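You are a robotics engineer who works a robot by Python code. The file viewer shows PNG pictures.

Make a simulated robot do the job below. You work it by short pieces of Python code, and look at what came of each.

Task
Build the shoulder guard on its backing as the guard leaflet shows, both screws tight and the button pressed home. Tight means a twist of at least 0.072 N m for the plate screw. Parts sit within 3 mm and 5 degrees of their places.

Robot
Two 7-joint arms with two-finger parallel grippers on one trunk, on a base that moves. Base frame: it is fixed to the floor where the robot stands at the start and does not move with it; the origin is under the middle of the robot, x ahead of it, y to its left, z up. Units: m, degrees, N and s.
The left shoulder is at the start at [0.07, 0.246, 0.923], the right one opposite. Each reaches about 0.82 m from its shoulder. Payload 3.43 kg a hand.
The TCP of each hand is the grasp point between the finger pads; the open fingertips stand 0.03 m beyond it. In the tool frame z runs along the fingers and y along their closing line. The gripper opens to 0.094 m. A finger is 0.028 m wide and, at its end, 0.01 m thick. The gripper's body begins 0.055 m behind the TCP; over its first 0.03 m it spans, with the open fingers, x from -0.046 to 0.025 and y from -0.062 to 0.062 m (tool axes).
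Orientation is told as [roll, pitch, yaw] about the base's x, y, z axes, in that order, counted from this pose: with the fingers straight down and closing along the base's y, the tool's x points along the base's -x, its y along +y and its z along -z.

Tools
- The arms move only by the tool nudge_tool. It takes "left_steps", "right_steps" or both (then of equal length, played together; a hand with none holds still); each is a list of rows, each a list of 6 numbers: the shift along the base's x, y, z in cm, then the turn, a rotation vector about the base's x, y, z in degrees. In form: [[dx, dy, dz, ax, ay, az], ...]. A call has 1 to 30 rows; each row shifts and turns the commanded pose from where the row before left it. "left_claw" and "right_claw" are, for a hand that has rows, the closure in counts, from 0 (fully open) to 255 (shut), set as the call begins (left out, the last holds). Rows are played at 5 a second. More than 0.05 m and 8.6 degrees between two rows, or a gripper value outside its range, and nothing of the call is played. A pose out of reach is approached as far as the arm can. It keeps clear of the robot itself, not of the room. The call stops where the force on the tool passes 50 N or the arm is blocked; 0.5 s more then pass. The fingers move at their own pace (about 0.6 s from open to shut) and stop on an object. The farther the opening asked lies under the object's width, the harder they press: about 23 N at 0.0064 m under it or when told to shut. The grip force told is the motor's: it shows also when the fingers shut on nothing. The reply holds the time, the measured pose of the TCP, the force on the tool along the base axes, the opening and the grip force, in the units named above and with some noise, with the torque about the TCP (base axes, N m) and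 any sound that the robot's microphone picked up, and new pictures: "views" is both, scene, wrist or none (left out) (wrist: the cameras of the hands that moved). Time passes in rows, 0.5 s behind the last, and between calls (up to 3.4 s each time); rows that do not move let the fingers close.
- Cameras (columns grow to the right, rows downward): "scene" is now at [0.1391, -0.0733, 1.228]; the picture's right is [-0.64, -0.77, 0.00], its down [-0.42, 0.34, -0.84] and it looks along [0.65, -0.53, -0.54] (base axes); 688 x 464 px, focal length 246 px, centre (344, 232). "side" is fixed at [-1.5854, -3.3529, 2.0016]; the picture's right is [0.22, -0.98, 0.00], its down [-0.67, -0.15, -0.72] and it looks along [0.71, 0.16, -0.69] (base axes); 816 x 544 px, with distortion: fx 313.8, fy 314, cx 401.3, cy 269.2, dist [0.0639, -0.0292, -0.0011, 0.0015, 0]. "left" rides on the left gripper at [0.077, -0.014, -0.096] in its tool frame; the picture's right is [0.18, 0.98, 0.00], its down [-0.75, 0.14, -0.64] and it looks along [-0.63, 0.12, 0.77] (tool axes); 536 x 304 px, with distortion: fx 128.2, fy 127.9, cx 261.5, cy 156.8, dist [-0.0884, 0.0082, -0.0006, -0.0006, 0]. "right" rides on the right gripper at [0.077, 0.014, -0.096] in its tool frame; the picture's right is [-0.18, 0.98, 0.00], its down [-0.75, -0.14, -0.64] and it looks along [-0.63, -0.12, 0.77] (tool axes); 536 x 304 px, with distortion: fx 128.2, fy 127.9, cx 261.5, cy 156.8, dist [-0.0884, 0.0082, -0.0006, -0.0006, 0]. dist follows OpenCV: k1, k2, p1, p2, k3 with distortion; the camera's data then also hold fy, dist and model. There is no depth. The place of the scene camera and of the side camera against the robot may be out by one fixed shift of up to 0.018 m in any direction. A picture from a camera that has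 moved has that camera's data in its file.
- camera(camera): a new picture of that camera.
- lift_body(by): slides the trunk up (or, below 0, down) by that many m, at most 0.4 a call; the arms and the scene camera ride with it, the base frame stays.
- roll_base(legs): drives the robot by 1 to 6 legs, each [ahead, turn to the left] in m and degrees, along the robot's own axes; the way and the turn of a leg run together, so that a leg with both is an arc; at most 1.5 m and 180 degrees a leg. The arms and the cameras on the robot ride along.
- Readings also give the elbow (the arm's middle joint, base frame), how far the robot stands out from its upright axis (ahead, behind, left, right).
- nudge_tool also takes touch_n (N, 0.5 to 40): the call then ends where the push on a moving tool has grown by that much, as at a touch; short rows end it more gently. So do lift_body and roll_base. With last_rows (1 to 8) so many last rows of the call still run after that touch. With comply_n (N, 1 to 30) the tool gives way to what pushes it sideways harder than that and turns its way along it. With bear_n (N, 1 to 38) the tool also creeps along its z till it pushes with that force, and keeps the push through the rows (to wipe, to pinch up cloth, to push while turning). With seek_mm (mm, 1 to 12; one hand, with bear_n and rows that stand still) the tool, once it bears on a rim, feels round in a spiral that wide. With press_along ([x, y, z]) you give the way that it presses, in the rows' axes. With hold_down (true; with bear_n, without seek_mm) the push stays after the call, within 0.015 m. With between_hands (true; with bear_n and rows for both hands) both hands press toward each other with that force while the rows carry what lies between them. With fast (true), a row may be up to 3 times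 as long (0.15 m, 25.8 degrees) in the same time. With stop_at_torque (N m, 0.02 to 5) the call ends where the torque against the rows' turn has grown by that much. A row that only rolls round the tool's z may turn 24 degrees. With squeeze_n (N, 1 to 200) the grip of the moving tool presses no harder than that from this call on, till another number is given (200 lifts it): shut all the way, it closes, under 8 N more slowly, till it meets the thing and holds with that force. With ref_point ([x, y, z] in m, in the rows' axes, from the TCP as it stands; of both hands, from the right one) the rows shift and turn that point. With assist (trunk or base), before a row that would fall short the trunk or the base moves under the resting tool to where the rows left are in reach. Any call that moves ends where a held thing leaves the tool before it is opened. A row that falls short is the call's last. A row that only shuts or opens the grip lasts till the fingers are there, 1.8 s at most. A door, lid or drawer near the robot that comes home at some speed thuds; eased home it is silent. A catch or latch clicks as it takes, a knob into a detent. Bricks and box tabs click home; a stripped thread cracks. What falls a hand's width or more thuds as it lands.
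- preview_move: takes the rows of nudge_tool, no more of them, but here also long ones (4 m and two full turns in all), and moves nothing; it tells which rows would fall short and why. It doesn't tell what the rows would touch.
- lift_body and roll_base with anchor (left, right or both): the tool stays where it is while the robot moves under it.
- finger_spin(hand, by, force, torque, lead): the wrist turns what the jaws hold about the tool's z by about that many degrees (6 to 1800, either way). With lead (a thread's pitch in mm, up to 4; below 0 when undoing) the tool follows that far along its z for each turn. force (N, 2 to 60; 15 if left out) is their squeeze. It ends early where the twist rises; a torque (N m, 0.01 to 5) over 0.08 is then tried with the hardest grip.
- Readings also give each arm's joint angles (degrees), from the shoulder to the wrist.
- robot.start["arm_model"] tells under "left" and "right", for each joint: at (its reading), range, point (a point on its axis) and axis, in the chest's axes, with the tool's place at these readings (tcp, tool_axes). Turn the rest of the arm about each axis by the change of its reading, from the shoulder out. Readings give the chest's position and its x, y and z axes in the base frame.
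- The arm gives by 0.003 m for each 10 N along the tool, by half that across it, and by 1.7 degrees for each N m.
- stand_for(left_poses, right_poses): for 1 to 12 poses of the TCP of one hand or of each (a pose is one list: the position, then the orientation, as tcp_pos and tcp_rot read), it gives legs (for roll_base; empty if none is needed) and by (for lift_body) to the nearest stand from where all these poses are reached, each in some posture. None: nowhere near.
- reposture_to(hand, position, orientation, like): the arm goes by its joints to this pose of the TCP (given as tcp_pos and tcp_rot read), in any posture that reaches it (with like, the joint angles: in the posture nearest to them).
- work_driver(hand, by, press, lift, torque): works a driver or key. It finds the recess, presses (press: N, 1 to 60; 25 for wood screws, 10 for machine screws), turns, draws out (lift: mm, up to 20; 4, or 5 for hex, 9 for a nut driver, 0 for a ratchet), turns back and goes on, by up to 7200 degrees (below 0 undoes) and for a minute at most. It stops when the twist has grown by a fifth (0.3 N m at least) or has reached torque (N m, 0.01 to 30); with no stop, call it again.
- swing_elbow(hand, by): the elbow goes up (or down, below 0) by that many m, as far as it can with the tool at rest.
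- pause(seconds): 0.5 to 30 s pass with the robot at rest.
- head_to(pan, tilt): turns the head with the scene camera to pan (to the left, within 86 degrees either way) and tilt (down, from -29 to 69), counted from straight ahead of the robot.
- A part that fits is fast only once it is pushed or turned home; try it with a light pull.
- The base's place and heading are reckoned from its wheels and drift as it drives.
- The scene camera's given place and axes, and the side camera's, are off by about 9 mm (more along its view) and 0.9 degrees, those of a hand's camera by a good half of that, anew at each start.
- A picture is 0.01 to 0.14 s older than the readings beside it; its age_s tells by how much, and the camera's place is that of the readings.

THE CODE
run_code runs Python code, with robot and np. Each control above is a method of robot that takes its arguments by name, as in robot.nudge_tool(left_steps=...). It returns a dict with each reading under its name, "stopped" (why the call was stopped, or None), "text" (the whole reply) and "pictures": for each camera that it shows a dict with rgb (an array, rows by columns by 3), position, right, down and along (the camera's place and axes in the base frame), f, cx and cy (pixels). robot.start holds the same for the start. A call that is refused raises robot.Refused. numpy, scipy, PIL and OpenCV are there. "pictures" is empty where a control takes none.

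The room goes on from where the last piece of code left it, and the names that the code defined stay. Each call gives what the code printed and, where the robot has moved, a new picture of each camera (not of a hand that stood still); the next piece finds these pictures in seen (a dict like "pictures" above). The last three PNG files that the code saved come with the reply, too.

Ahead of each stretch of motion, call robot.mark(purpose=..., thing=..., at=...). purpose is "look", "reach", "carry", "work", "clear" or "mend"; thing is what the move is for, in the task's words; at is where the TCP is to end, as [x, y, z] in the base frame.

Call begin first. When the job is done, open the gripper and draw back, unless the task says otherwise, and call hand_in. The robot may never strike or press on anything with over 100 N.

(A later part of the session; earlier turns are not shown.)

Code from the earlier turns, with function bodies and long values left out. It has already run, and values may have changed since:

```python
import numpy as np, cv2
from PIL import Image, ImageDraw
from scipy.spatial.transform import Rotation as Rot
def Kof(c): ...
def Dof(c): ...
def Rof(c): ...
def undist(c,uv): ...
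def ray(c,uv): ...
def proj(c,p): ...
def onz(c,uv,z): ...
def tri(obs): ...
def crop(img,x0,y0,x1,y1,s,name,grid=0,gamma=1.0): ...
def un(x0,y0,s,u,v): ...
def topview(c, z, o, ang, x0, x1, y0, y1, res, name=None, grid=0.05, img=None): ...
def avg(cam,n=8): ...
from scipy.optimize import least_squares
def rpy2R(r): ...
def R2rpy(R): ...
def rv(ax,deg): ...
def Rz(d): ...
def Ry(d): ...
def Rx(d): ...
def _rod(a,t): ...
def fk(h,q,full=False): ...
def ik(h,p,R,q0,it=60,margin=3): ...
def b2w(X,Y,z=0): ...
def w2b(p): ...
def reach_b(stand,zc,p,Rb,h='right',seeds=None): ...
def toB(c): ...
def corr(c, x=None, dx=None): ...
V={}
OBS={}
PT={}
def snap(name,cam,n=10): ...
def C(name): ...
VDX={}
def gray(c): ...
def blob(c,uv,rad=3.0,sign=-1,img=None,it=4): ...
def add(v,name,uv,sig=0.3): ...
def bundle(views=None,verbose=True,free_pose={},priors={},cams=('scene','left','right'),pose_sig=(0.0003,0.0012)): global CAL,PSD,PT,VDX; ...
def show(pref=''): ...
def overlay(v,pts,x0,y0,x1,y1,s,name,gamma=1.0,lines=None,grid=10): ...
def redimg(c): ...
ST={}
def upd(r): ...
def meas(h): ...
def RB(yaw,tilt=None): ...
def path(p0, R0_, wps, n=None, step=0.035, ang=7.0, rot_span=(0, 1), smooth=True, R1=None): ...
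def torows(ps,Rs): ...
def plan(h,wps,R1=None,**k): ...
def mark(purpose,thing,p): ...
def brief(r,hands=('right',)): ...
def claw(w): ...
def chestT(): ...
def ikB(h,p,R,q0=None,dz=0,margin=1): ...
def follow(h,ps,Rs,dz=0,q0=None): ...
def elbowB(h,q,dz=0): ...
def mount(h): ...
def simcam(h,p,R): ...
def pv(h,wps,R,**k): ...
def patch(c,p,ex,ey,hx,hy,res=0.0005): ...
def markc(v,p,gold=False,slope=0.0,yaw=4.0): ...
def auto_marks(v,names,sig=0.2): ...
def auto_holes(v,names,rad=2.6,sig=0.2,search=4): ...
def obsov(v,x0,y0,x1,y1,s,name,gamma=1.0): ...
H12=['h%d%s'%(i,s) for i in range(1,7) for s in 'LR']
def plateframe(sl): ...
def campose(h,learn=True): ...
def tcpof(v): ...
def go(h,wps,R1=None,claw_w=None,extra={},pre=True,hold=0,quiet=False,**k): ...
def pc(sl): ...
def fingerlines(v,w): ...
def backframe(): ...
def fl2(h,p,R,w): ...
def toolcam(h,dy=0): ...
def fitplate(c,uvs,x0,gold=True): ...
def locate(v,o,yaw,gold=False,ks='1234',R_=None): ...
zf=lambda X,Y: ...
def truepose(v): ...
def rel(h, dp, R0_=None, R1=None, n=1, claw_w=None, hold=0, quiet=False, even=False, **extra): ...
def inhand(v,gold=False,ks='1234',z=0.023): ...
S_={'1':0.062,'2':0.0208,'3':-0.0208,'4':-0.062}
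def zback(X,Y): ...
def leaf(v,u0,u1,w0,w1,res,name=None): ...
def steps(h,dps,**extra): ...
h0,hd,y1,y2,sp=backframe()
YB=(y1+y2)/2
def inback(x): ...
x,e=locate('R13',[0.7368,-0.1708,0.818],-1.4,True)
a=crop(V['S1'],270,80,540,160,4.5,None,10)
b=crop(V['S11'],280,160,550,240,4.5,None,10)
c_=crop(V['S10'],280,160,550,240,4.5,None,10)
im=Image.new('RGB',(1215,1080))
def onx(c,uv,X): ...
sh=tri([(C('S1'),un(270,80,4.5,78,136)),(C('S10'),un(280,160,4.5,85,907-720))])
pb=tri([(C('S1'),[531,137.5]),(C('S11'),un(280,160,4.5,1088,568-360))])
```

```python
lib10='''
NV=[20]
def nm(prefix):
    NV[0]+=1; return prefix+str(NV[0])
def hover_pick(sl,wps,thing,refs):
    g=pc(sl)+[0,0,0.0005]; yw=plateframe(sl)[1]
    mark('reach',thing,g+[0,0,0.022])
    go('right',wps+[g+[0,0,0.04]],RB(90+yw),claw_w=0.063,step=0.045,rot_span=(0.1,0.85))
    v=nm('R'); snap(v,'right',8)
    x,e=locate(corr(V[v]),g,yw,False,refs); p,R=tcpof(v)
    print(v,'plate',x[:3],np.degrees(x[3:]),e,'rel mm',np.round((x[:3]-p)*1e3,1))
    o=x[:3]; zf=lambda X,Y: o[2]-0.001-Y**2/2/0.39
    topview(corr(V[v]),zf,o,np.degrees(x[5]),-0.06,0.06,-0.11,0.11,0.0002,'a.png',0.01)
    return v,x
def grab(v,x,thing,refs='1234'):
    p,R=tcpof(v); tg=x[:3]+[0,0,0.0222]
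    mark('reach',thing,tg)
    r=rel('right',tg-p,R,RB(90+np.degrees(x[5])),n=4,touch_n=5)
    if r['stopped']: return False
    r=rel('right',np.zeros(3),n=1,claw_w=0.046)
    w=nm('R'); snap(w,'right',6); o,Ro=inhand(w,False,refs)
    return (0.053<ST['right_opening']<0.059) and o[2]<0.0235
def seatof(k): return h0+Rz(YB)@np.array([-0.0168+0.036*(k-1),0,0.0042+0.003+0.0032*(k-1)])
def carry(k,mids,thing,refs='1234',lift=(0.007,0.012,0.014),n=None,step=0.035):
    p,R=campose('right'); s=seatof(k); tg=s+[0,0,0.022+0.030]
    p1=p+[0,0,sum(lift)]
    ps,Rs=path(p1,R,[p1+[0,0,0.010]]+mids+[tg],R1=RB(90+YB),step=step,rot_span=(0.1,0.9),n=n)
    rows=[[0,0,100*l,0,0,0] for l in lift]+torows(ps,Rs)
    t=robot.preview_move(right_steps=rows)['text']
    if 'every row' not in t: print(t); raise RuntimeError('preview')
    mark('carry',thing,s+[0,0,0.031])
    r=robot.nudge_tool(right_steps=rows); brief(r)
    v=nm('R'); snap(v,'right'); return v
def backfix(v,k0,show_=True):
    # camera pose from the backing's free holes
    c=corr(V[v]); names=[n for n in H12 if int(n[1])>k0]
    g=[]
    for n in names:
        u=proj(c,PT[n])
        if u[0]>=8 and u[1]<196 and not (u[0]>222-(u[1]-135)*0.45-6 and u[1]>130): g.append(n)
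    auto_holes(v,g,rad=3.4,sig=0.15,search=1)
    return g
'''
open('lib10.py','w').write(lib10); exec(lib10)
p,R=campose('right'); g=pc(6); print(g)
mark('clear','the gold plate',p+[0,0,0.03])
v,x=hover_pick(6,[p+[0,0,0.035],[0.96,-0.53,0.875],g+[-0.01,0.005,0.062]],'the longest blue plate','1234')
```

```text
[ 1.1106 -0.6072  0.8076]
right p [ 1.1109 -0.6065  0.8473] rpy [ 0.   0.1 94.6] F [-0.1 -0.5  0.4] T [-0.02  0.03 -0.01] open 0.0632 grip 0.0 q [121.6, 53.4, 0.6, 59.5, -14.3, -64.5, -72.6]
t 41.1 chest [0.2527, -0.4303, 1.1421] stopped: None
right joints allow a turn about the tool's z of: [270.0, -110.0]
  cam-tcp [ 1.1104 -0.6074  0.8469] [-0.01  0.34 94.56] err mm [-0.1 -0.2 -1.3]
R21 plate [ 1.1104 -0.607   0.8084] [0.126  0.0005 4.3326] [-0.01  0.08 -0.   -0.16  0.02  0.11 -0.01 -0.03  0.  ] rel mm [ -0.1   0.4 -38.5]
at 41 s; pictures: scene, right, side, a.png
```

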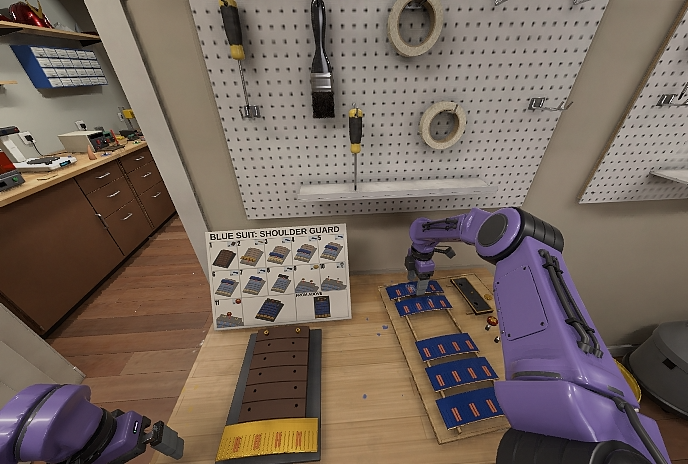

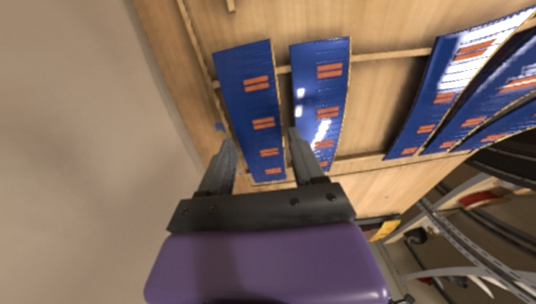

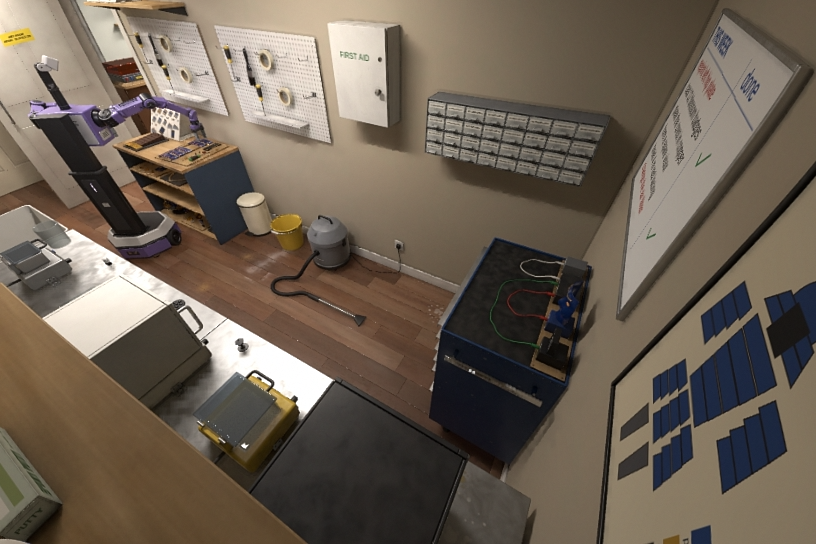

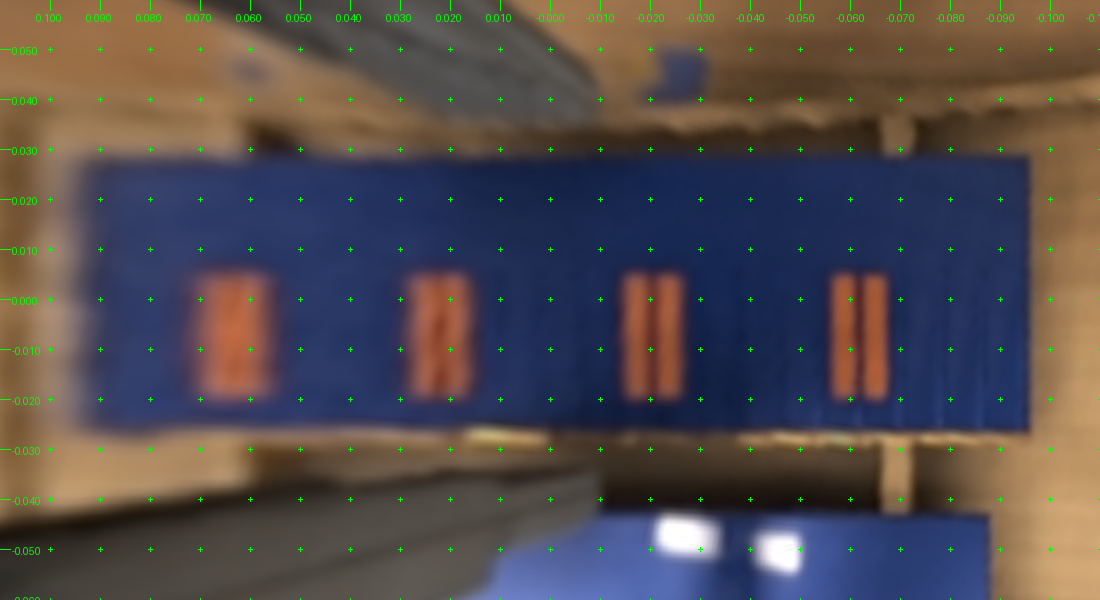

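```python
crop(V[v],370,10,536,170,7,'a.png',10,0.5)
th='the longest blue plate'
if grab(v,x,th):
    v=carry(2,[[0.99,-0.56,0.878],[0.83,-0.29,0.885]],th)
    o,Ro=inhand(v)
    print(backfix(v,2))
    bundle(pose_sig=(0.0005,0.0015),verbose=False); h0,hd,y1,y2,sp=backframe(); YB=(y1+y2)/2; print(h0,YB,VDX[v])
    p,R=truepose(v); o,Ro=inhand(v); x=np.r_[p+R@o,Rot.from_matrix(R@Ro).as_rotvec()]; print(inback(x))
    obsov(v,60,0,340,220,4.5,'b.png',0.6)
```

```text
right p [ 1.1102 -0.6064  0.8293] rpy [-0.1 -0.2 93.8] F [-0.1 -0.4 -0.5] T [0.01 0.   0.  ] open 0.0632 grip 0.1 q [118.0, 53.5, 2.4, 58.1, -13.4, -63.0, -73.3]
t 42.4 chest [0.2528, -0.4304, 1.1421] stopped: None
right joints allow a turn about the tool's z of: [270.0, -110.0]
  cam-tcp [ 1.1109 -0.6062  0.8294] [-0.08 -0.27 93.9 ]
right p [ 1.1107 -0.6057  0.8309] rpy [-0.1 -0.2 93.8] F [ 0.7 -0.2  1. ] T [ 0.01  0.01 -0.02] open 0.0562 grip 22.9 q [118.0, 53.5, 2.4, 58.0, -13.3, -63.1, -73.3]
t 43.0 chest [0.2529, -0.4304, 1.142] stopped: None
right joints allow a turn about the tool's z of: [270.0, -110.0]
  cam-tcp [ 1.1109 -0.6069  0.8312] [-0.03 -0.25 93.91]
in hand mm [ 0.69  0.64 22.06] rot [-0.15  0.03  0.34] res [-0.09  0.09  0.09 -0.17  0.05  0.09 -0.05 -0.02  0.01]
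right p [ 0.7726 -0.1687  0.8706] rpy [ 0.2  0.3 88.9] F [-0.3  0.  -0.9] T [ 0.06 -0.02 -0.01] open 0.0562 grip 22.8 q [138.2, -8.8, 22.1, 109.1, -7.6, -35.3, -9.4]
t 48.2 chest [0.254, -0.4302, 1.1416] stopped: None
right joints allow a turn about the tool's z of: [40.0, -210.0]
in hand mm [ 0.63  0.71 22.36] rot [ 0.13 -0.19  0.33] res [ 0.07  0.06 -0.04 -0.16 -0.09  0.14  0.06 -0.04 -0.01]
['h3R', 'h4R', 'h5L', 'h5R', 'h6L', 'h6R']
[ 0.7534 -0.1709  0.8084] -1.4105753819182798 [ 0.0004 -0.0005  0.0002 -0.0005 -0.0008 -0.0008]
in hand mm [ 0.74  0.72 22.49] rot [ 0.13 -0.19  0.34] res [ 0.07  0.06 -0.04 -0.16 -0.09  0.14  0.06 -0.04 -0.01]
(array([18.3,  1.4, 35. ]), array([-0.33, -0.05,  0.71]))
at 48 s; pictures: scene, right, side, a.png, b.png
```

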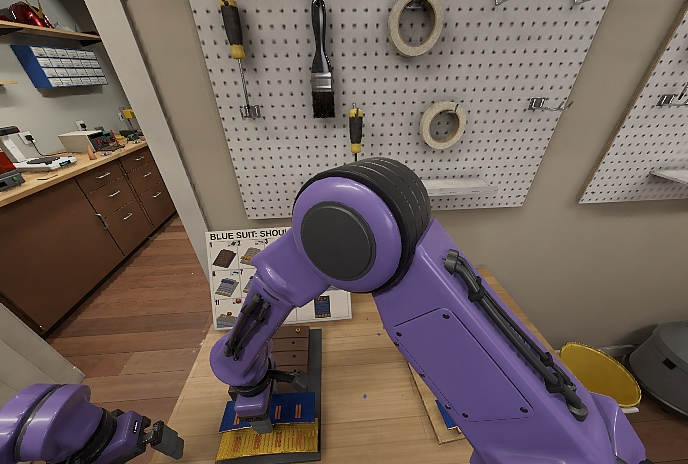

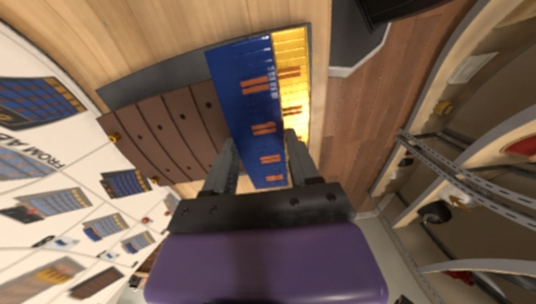

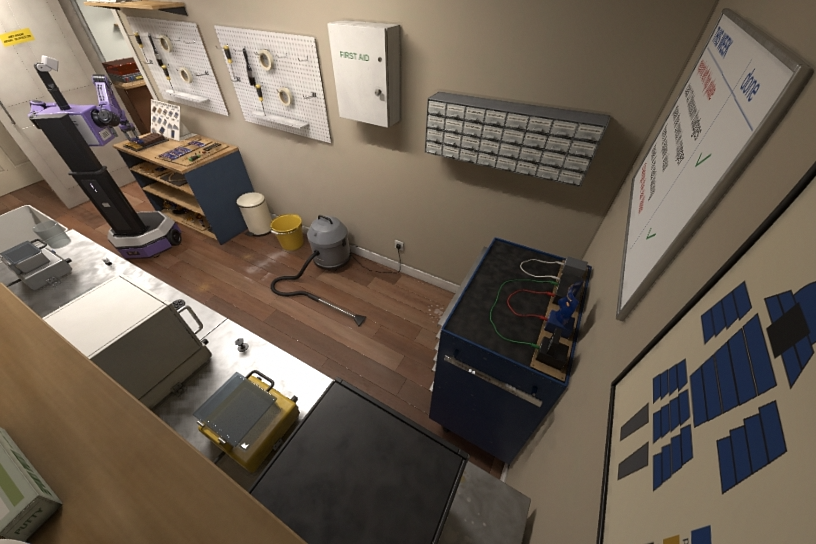

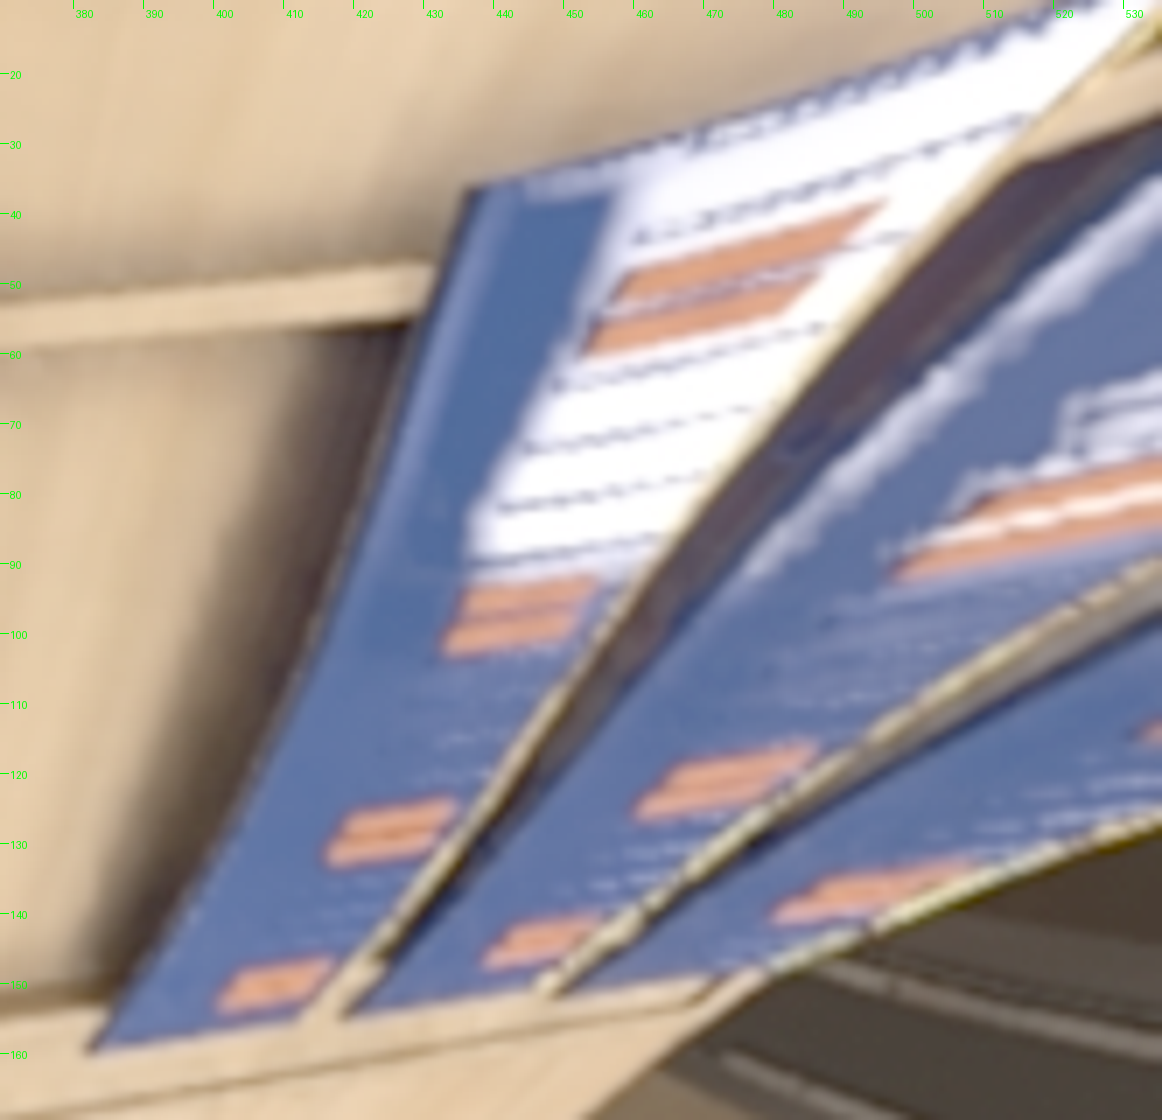

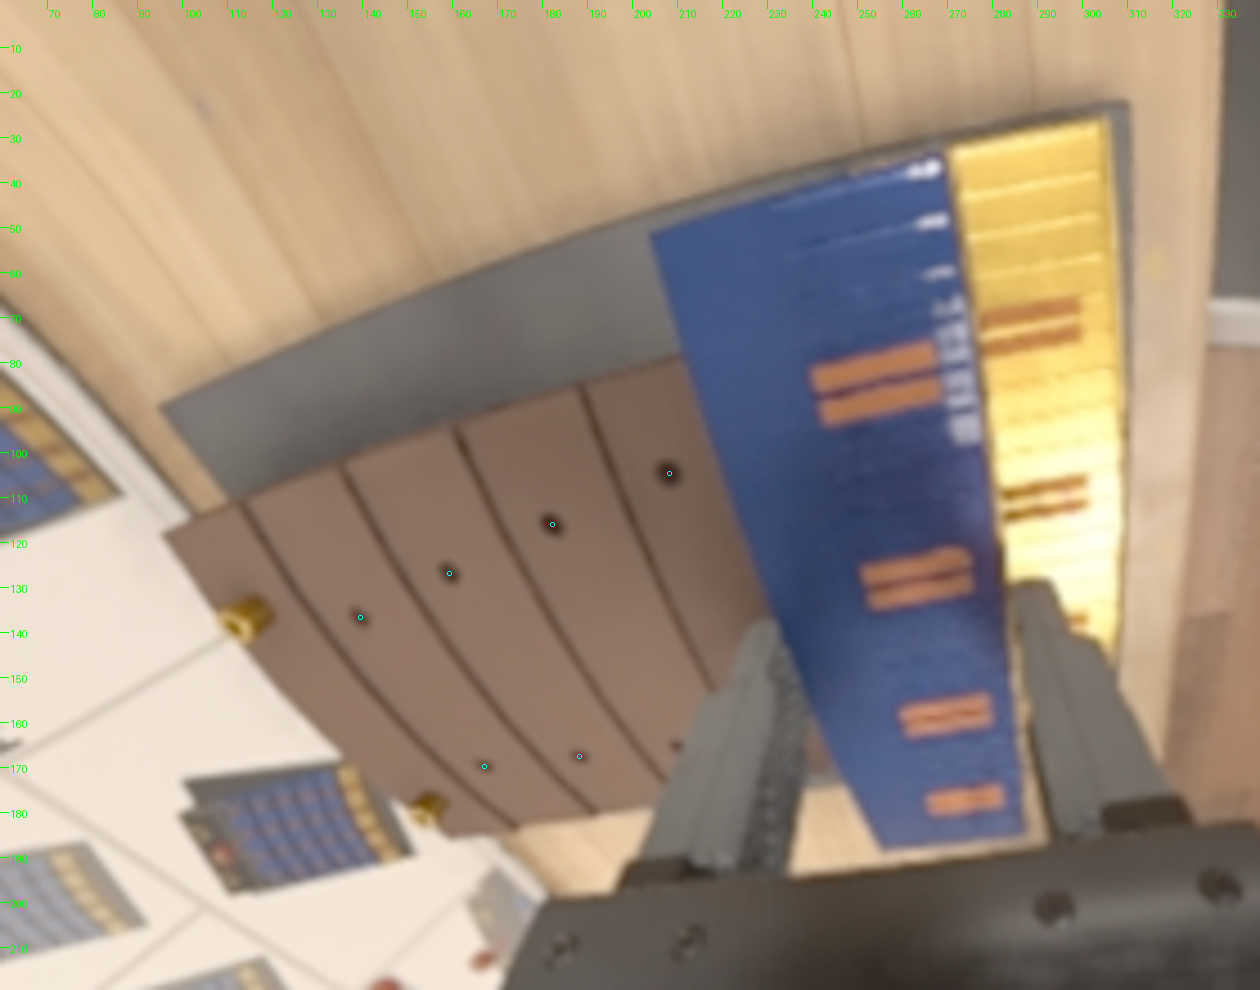

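```python
lib11='''
def posefit(v,names):
    # refit this view's pose error alone against fixed points
    ob=[(PT[n],)+OBS[v,n] for n in names if (v,n) in OBS]
    X=np.array([o[0] for o in ob]); U=np.array([o[1] for o in ob]); s=np.array([o[2] for o in ob])
    f=lambda d: np.r_[((proj(corr(V[v],None,d),X)-U)/s[:,None]).ravel(),d[:3]/0.0006,d[3:]/0.0013]
    r=least_squares(f,np.zeros(6),loss='soft_l1',f_scale=2,x_scale=1e-3); VDX[v]=r.x
    e=proj(C(v),X)-U; print(v,'fit',len(ob),'rms %.2f'%np.sqrt((e**2).mean()),np.round(r.x[:3]*1e3,2),np.round(np.degrees(r.x[3:]),2))
def plate_state(v,k,z=0.022,refs='1234',extra=()):
    g=backfix(v,k); posefit(v,g+list(extra))
    p,R=truepose(v); x,e=locate(v,p+R@np.array([0,0,z]),YB,False,refs)
    a,b=inback(x); err=a-np.array([-17.0+36*(k-1),0,3.0+3.2*(k-1)])
    print('off seat mm',np.round(err,1),'deg',b,'res',np.abs(e).max()); return err/1e3,b,x
def lower(k,err,b,thing):
    d=Rz(YB)@np.r_[-err[:2],0]; rot=Rz(YB)@np.array([-b[0],0,-b[2]]); h=err[2]-0.0088
    mark('carry',thing,seatof(k)+[0,0,0.031])
    n=4; dz=(h-0.003)/n
    return steps('right',[np.r_[d[:2]/n,-dz,rot/n]]*n+[[0,0,-0.001]]*6,touch_n=2.0)
'''
open('lib11.py','w').write(lib11); exec(lib11)
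err,b,x=plate_state(v,2)
r=lower(2,err,b,th)
v=nm('R'); snap(v,'right'); err,b,x=plate_state(v,2)
```

```text
R23 fit 6 rms 0.04 [ 0.4  -0.61  0.19] [-0.01 -0.03 -0.04]
off seat mm [-0.7  1.3 28.8] deg [-0.31 -0.01  0.72] res 0.16
right p [ 0.7732 -0.1713  0.8505] rpy [ 0.3 -0.2 87.9] F [-1.2  0.1  1.3] T [-0.04 -0.01 -0.01] open 0.0562 grip 23.2 q [135.3, -9.8, 20.8, 108.5, -8.6, -31.7, -9.7]
t 50.7 chest [0.2539, -0.4305, 1.1416] stopped: stopped in row 10 (right hand): the force on the tool changed by as much as was asked; the commanded pose now lies on the row's line, as far along as the tool got
right joints allow a turn about the tool's z of: [30.0, -210.0]
stopped in row 10 (right hand): the force on the tool changed by as much as was asked; the commanded pose now lies on the row's line, as far along as the tool got
  cam-tcp [ 0.7731 -0.1708  0.85  ] [ 0.12 -0.24 87.99]
R24 fit 6 rms 0.06 [ 0.4  -0.28  0.03] [-0.02 -0.    0.03]
off seat mm [ 0.3 -0.3  8.7] deg [ 0.38  0.   -0.2 ] res 0.16
at 51 s; pictures: scene, right, side
```

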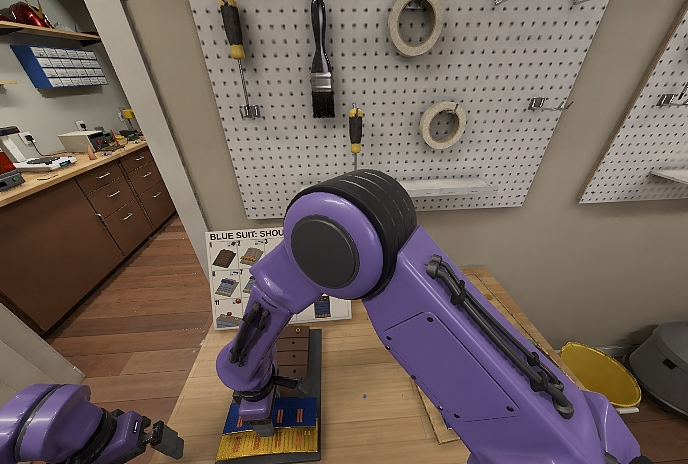

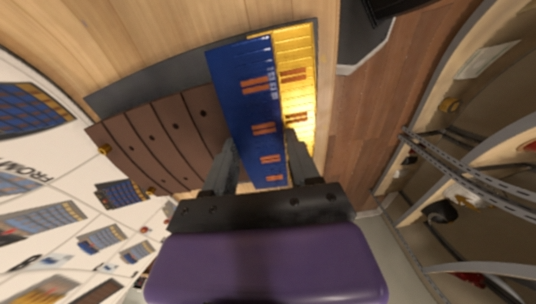

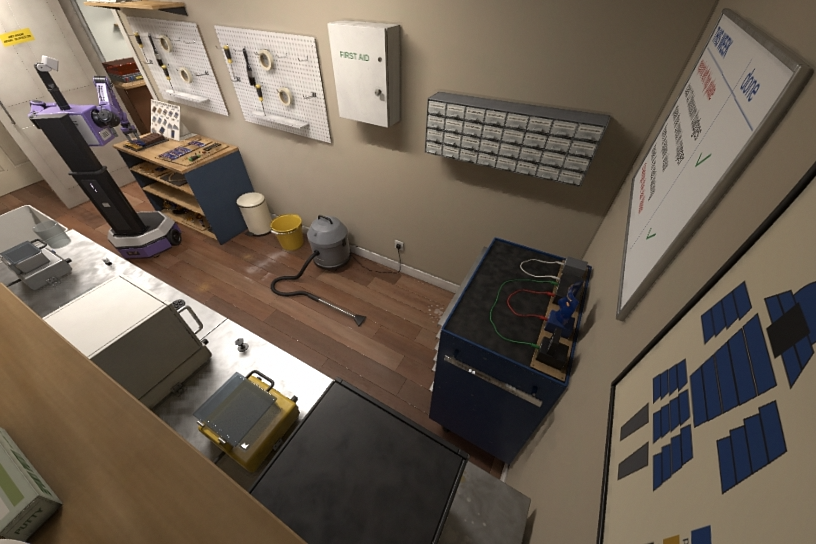

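```python
def release(k,thing,refs='1234'):
    mark('carry',thing,seatof(k)+[0,0,0.031])
    steps('right',[[0,0,0.0003]],claw_w=0.061)
    v=nm('R'); snap(v,'right'); w=nm('L'); snap(w,'left',6)
    err,b,x=plate_state(v,k,z=0.031,refs=refs)
    crop(V[v],60,0,400,220,3.8,'a.png',10,0.6); crop(V[w],70,20,230,200,6,'b.png',10,0.7)
    return v,err,b
v,err,b=release(2,th)
```

```text
right p [ 0.7733 -0.1712  0.8505] rpy [ 0.2 -0.2 87.9] F [ 0.6 -1.2  0. ] T [-0.01  0.01 -0.02] open 0.0612 grip 0.4 q [135.3, -9.9, 20.8, 108.5, -8.6, -31.7, -9.6]
t 51.3 chest [0.254, -0.4305, 1.1416] stopped: None
right joints allow a turn about the tool's z of: [30.0, -210.0]
  cam-tcp [ 0.7732 -0.1707  0.85  ] [ 0.08 -0.22 87.99]
R25 fit 6 rms 0.06 [ 0.36 -0.28  0.07] [-0.01 -0.    0.02]
off seat mm [ 0.3  0.4 -0.1] deg [ 0.38  0.   -0.14] res 0.18
at 51 s; pictures: scene, right, side, a.png, b.png
```

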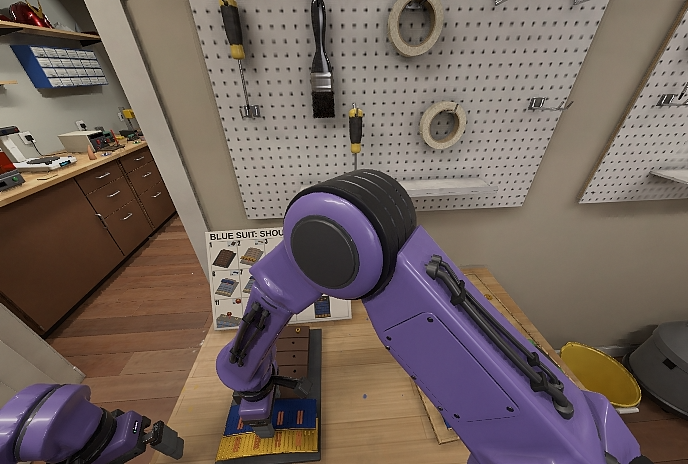

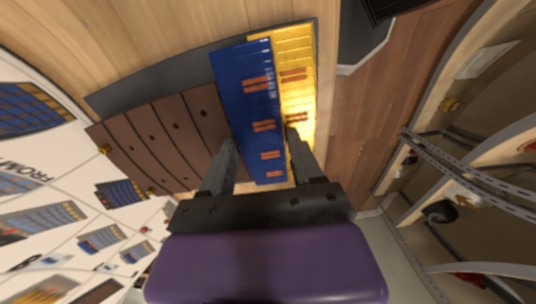

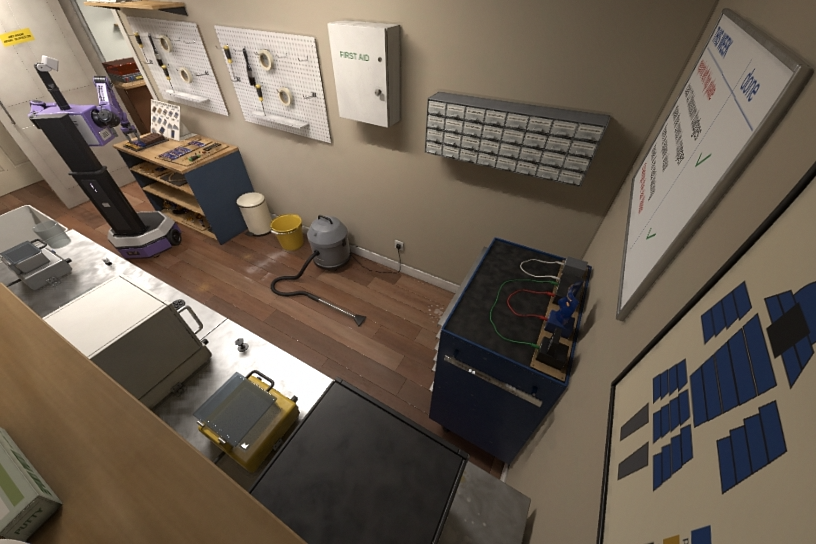

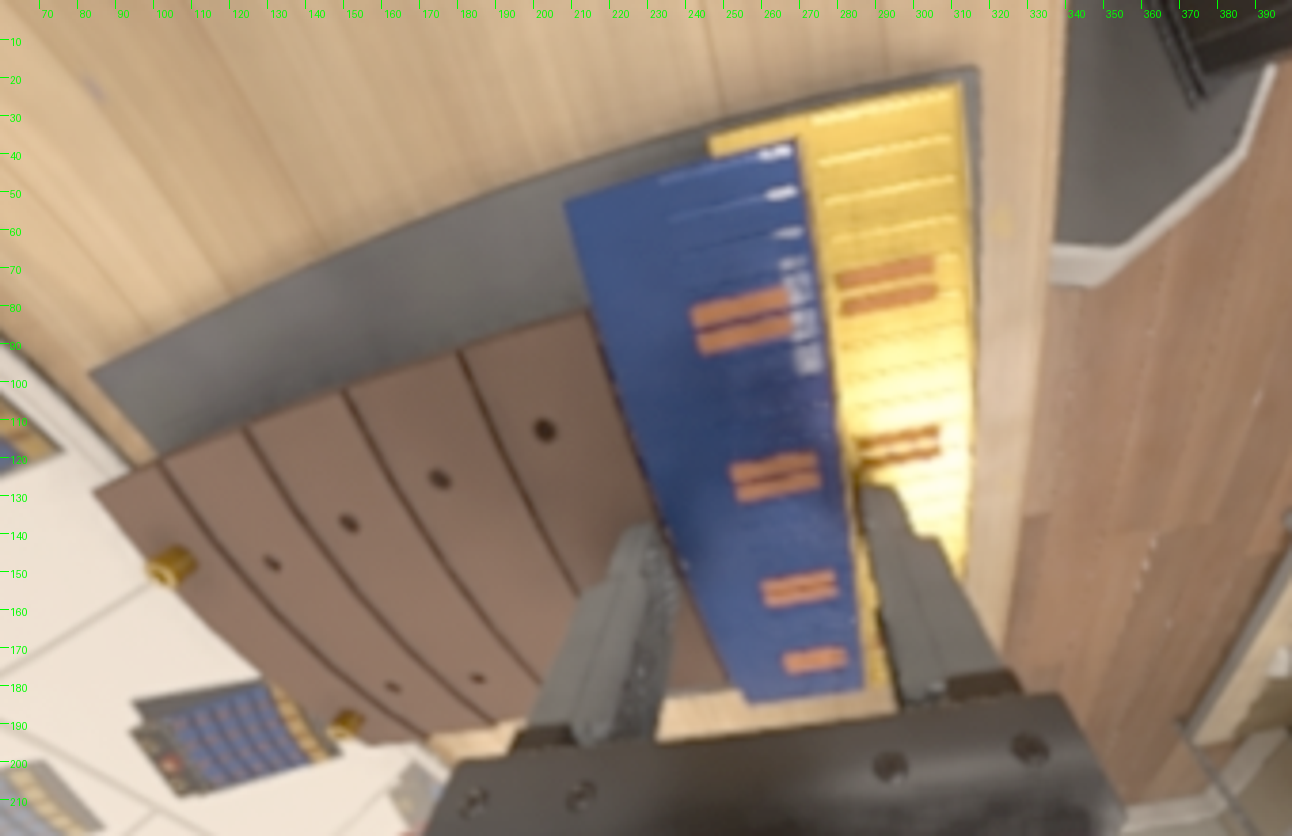

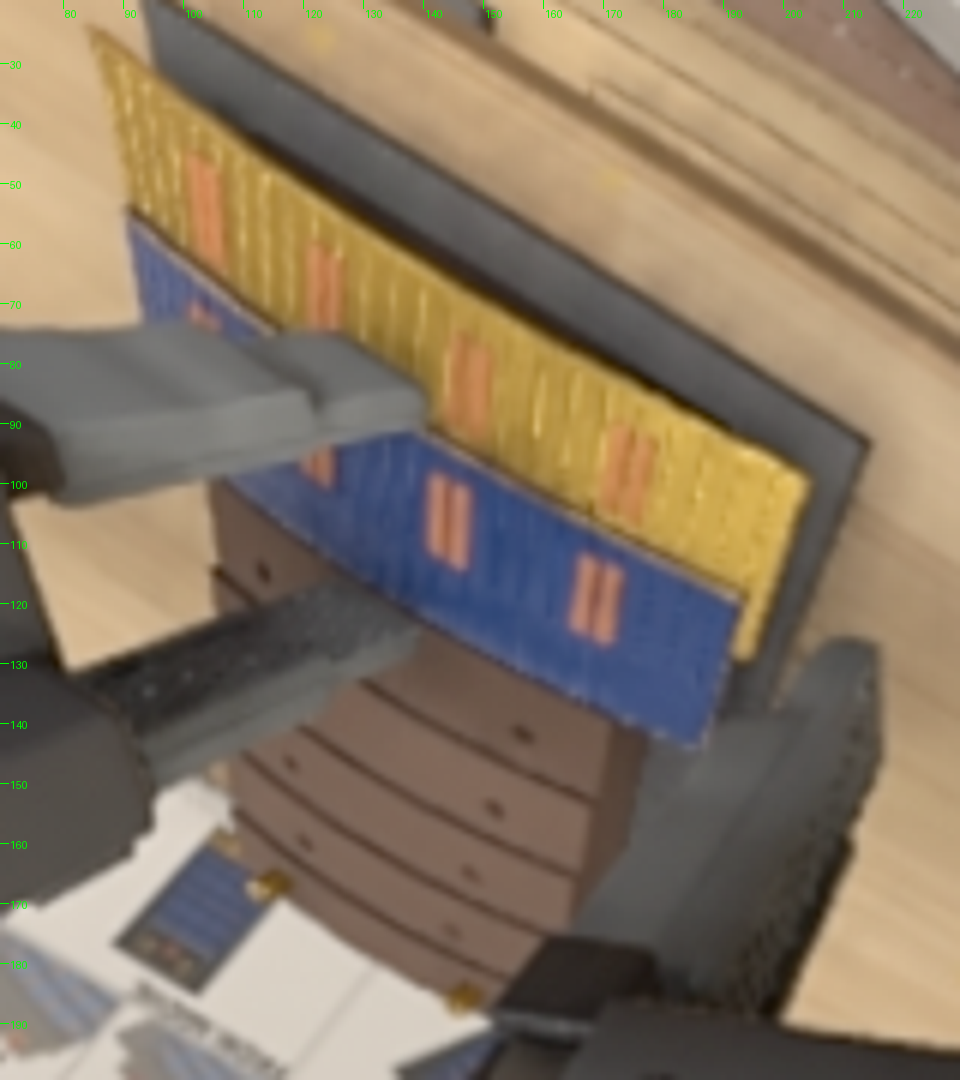

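```python
p,R=campose('right'); g=pc(1); print(g,plateframe(1))
wps=[p+[0,0,0.03],[0.79,-0.42,0.875],g+[0.003,0.01,0.058]]
ps,Rs=path(p,R,wps+[g+[0,0,0.04]],R1=RB(94.1),step=0.045,rot_span=(0.1,0.85))
for (q,e),pp in zip(follow('right',ps,Rs),ps): print(np.round(pp,3),np.round(q),round(e,4))
print(robot.preview_move(right_steps=torows(ps,Rs)+[[0,0,-1.8,0,0,0],[0,0,3.3,0,0,0],[0,0,1.2,0,0,0]])['text'])
```

```text
[ 0.7514 -0.6354  0.8078] (array([ 0.7442, -0.6359,  0.8083]), np.float64(4.393563902731777), np.float64(-0.0037732630851448744), np.float64(1.000387782653633))
[ 0.773 -0.171  0.85 ] [135. -10.  21. 109.  -9. -32. -10.] 0.0
[ 0.773 -0.171  0.864] [138.  -9.  22. 109.  -8. -33.  -9.] 0.0
[ 0.774 -0.188  0.88 ] [141.  -7.  21. 113.  -8. -34. -10.] 0.0
[ 0.777 -0.229  0.879] [144.  -3.  18. 121. -12. -29. -14.] 0.0
[ 0.78  -0.271  0.878] [147.   1.  14. 127. -15. -25. -18.] 0.0
[ 0.783 -0.313  0.877] [149.   4.   9. 133. -19. -22. -22.] 0.0
[ 0.786 -0.355  0.876] [152.   8.   2. 137. -24. -19. -27.] 0.0
[ 0.788 -0.396  0.875] [154.  11.  -5. 141. -28. -16. -32.] 0.0001
[ 0.786 -0.438  0.874] [156.  14. -14. 143. -28. -15. -41.] 0.0048
[ 0.78  -0.48   0.872] [157.  16. -23. 143. -18. -15. -61.] 0.0148
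[ 0.773 -0.521  0.871] [157.  18. -33. 143.  -4. -14. -86.] 0.0206
[ 0.765 -0.562  0.869] [ 159.   20.  -44.  143.    9.  -14. -110.] 0.0208
[ 0.758 -0.603  0.867] [ 162.   23.  -55.  143.   16.  -13. -128.] 0.0154
[ 0.753 -0.629  0.86 ] [ 164.   26.  -61.  143.   19.  -10. -138.] 0.0082
[ 0.751 -0.635  0.848] [ 164.   29.  -62.  143.   19.   -6. -143.] 0.0034
right hand would fall short: row 9, 10, 11, 12, 13, 16, 17 (row 9: joint 4 at its end (1 is at the shoulder); short by 0.043 m and 1.0 degrees; the last pose is in reach with the trunk moved by 0.05 m; with assist the robot looks for a place from which the rows are in reach)
at 51 s; pictures: scene, side
```

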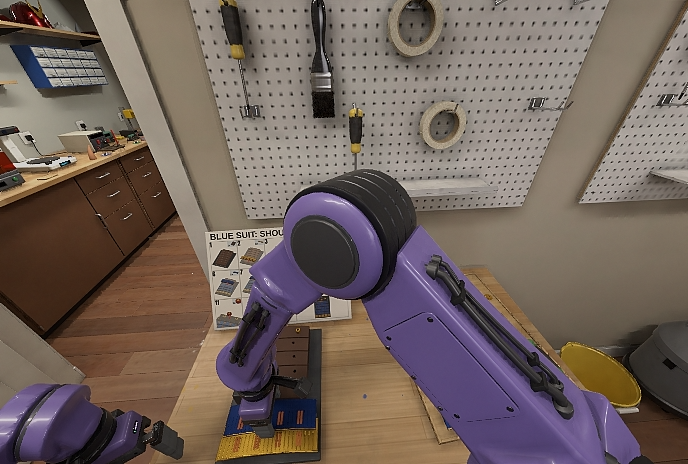

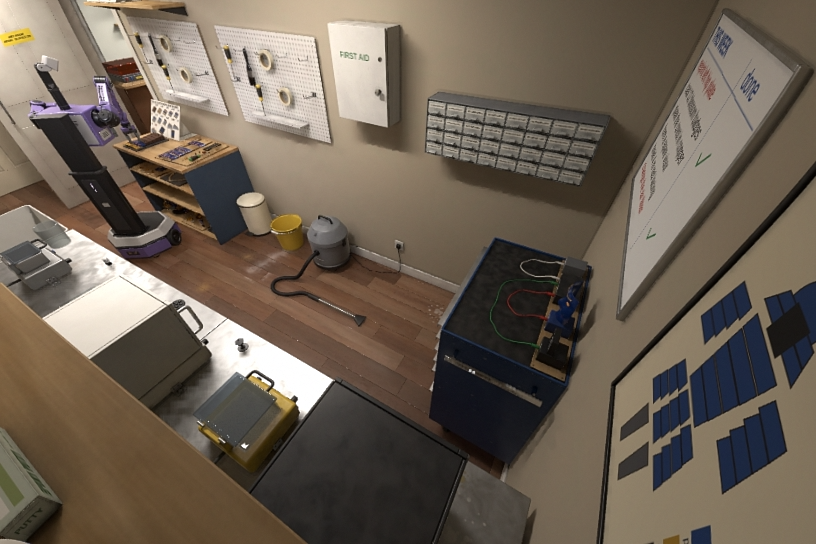

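```python
mark('clear','the longest blue plate',p+[0,0,0.06])
r=robot.lift_body(by=0.06); brief(r,('right','left'))
p,R=campose('right')
wps=[[0.825,-0.47,0.88],g+[0.008,0.01,0.06]]
ps,Rs=path(p,R,wps+[g+[0,0,0.04]],R1=RB(94.1),step=0.045,rot_span=(0.1,0.85))
for (q,e),pp in zip(follow('right',ps,Rs),ps): print(np.round(pp,3),np.round(q),round(e,4))
print(robot.preview_move(right_steps=torows(ps,Rs)+[[0,0,-1.8,0,0,0],[0,0,3.3,0,0,0],[0,0,1.0,0,0,0]])['text'])
v=nm('R'); snap(v,'right'); vclear=v
crop(V[v],60,0,400,220,3.8,'a.png',10,0.6)
```

```text
right p [ 0.7737 -0.1704  0.9087] rpy [ 0.3 -0.2 87.9] F [ 0.7  0.8 -0.1] T [0. 0. 0.] open 0.0612 grip 0.0 q [135.2, -10.0, 20.6, 108.5, -8.4, -31.5, -9.9]
left p [0.7006 0.0299 0.9414] rpy [-9.5  3.4 19.6] F [0.  1.  0.8] T [-0.    0.01  0.01] open 0.0941 grip 0.0 q [98.6, 38.7, 67.5, 98.6, 81.2, 80.8, -162.3]
t 52.6 chest [0.2532, -0.4302, 1.2036] stopped: None
[ 0.774 -0.172  0.91 ] [135. -10.  21. 109.  -9. -31. -10.] 0.0
[ 0.776 -0.186  0.909] [136.  -9.  20. 111. -10. -29. -11.] 0.0
[ 0.781 -0.213  0.906] [137.  -7.  17. 115. -12. -26. -14.] 0.0
[ 0.788 -0.253  0.902] [138.  -3.  13. 121. -15. -22. -18.] 0.0
[ 0.795 -0.293  0.898] [139.   1.   9. 125. -19. -18. -22.] 0.0
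[ 0.801 -0.333  0.894] [140.   4.   3. 129. -23. -14. -27.] 0.0
[ 0.808 -0.373  0.89 ] [140.   9.  -3. 132. -28. -11. -31.] 0.0
[ 0.815 -0.414  0.886] [141.  13.  -9. 133. -32.  -9. -36.] 0.0
[ 0.819 -0.454  0.882] [142.  18. -16. 135. -37.  -7. -42.] 0.0
[ 0.813 -0.495  0.878] [144.  22. -23. 136. -42.  -4. -47.] 0.0
[ 0.799 -0.533  0.875] [145.  25. -31. 139. -47.   1. -52.] 0.0
[ 0.783 -0.57   0.872] [147.  28. -40. 140. -52.   4. -57.] 0.0001
[ 0.767 -0.608  0.869] [149.  32. -49. 140. -58.   6. -62.] 0.0001
[ 0.756 -0.63   0.859] [148.  35. -52. 139. -61.  10. -65.] 0.0
[ 0.751 -0.635  0.848] [143.  36. -51. 137. -60.  14. -67.] 0.0
every row is in reach
at 53 s; pictures: scene, right, left, side, a.png
```

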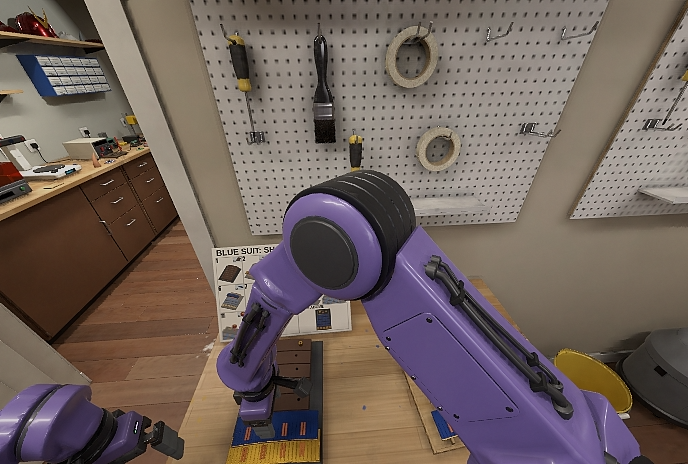

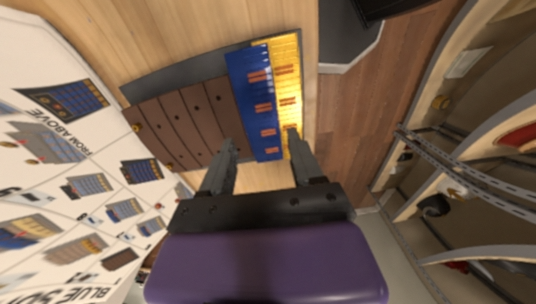

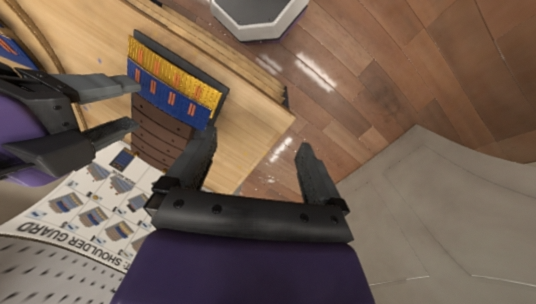

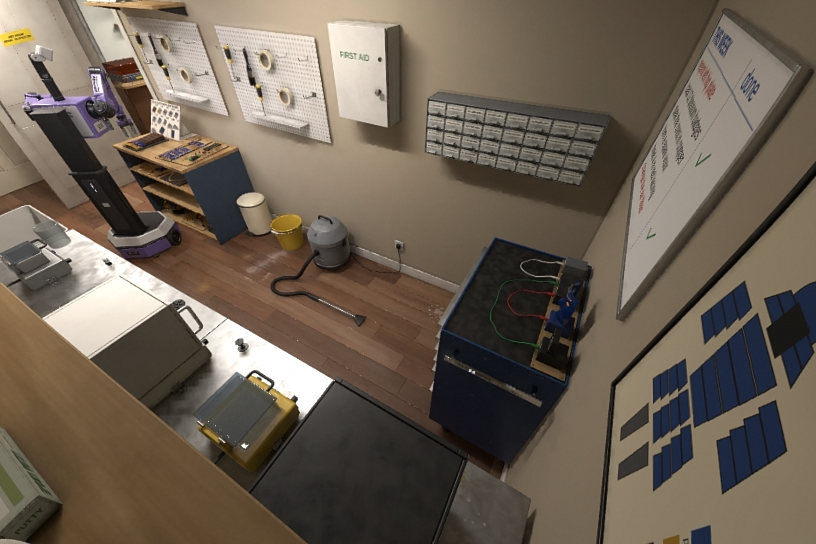

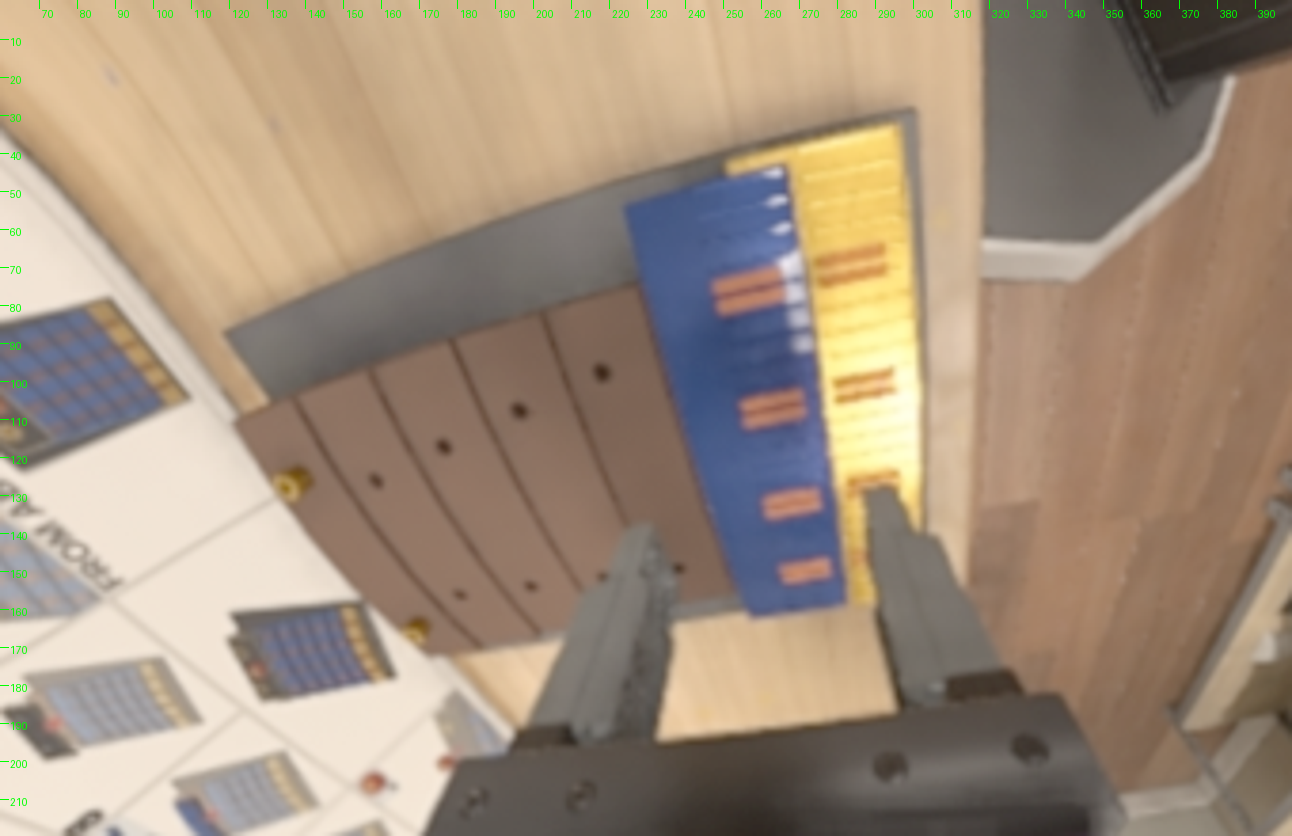

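```python
def store(k,x):
    R=Rot.from_rotvec(x[3:]).as_matrix()
    for j in '1234': PT['b%d%s'%(k,j)]=x[:3]+R@np.array([-0.0072,S_[j],-S_[j]**2/2/0.39])
err,b,x2=plate_state('R25',2,z=0.031); store(2,x2)
th='the second longest blue plate'
v,x=hover_pick(1,wps,th,'1234')
crop(V[v],0,0,536,200,2.6,'b.png',20,0.8)
```

```text
R25 fit 6 rms 0.06 [ 0.36 -0.28  0.07] [-0.01 -0.    0.02]
off seat mm [ 0.3  0.4 -0.1] deg [ 0.38  0.   -0.14] res 0.18
right p [ 0.7499 -0.6333  0.8483] rpy [ 0.4  0.1 94.2] F [-0.1  0.4 -0.2] T [ 0.02 -0.    0.05] open 0.0632 grip 0.1 q [143.8, 35.9, -51.4, 137.8, -60.3, 12.9, -66.4]
t 55.9 chest [0.2534, -0.4307, 1.2034] stopped: None
right joints allow a turn about the tool's z of: [360.0, -130.0]
  cam-tcp [ 0.751  -0.6345  0.8484] [ 0.35  0.19 94.27] err mm [-0.4  0.9  0. ]
R28 plate [ 0.7518 -0.6358  0.8083] [0.2528 0.0006 4.3493] [-0.08  0.08  0.17 -0.18 -0.11  0.13  0.03 -0.03  0.  ] rel mm [  0.8  -1.3 -40.1]
at 56 s; pictures: scene, right, side, a.png, b.png
```

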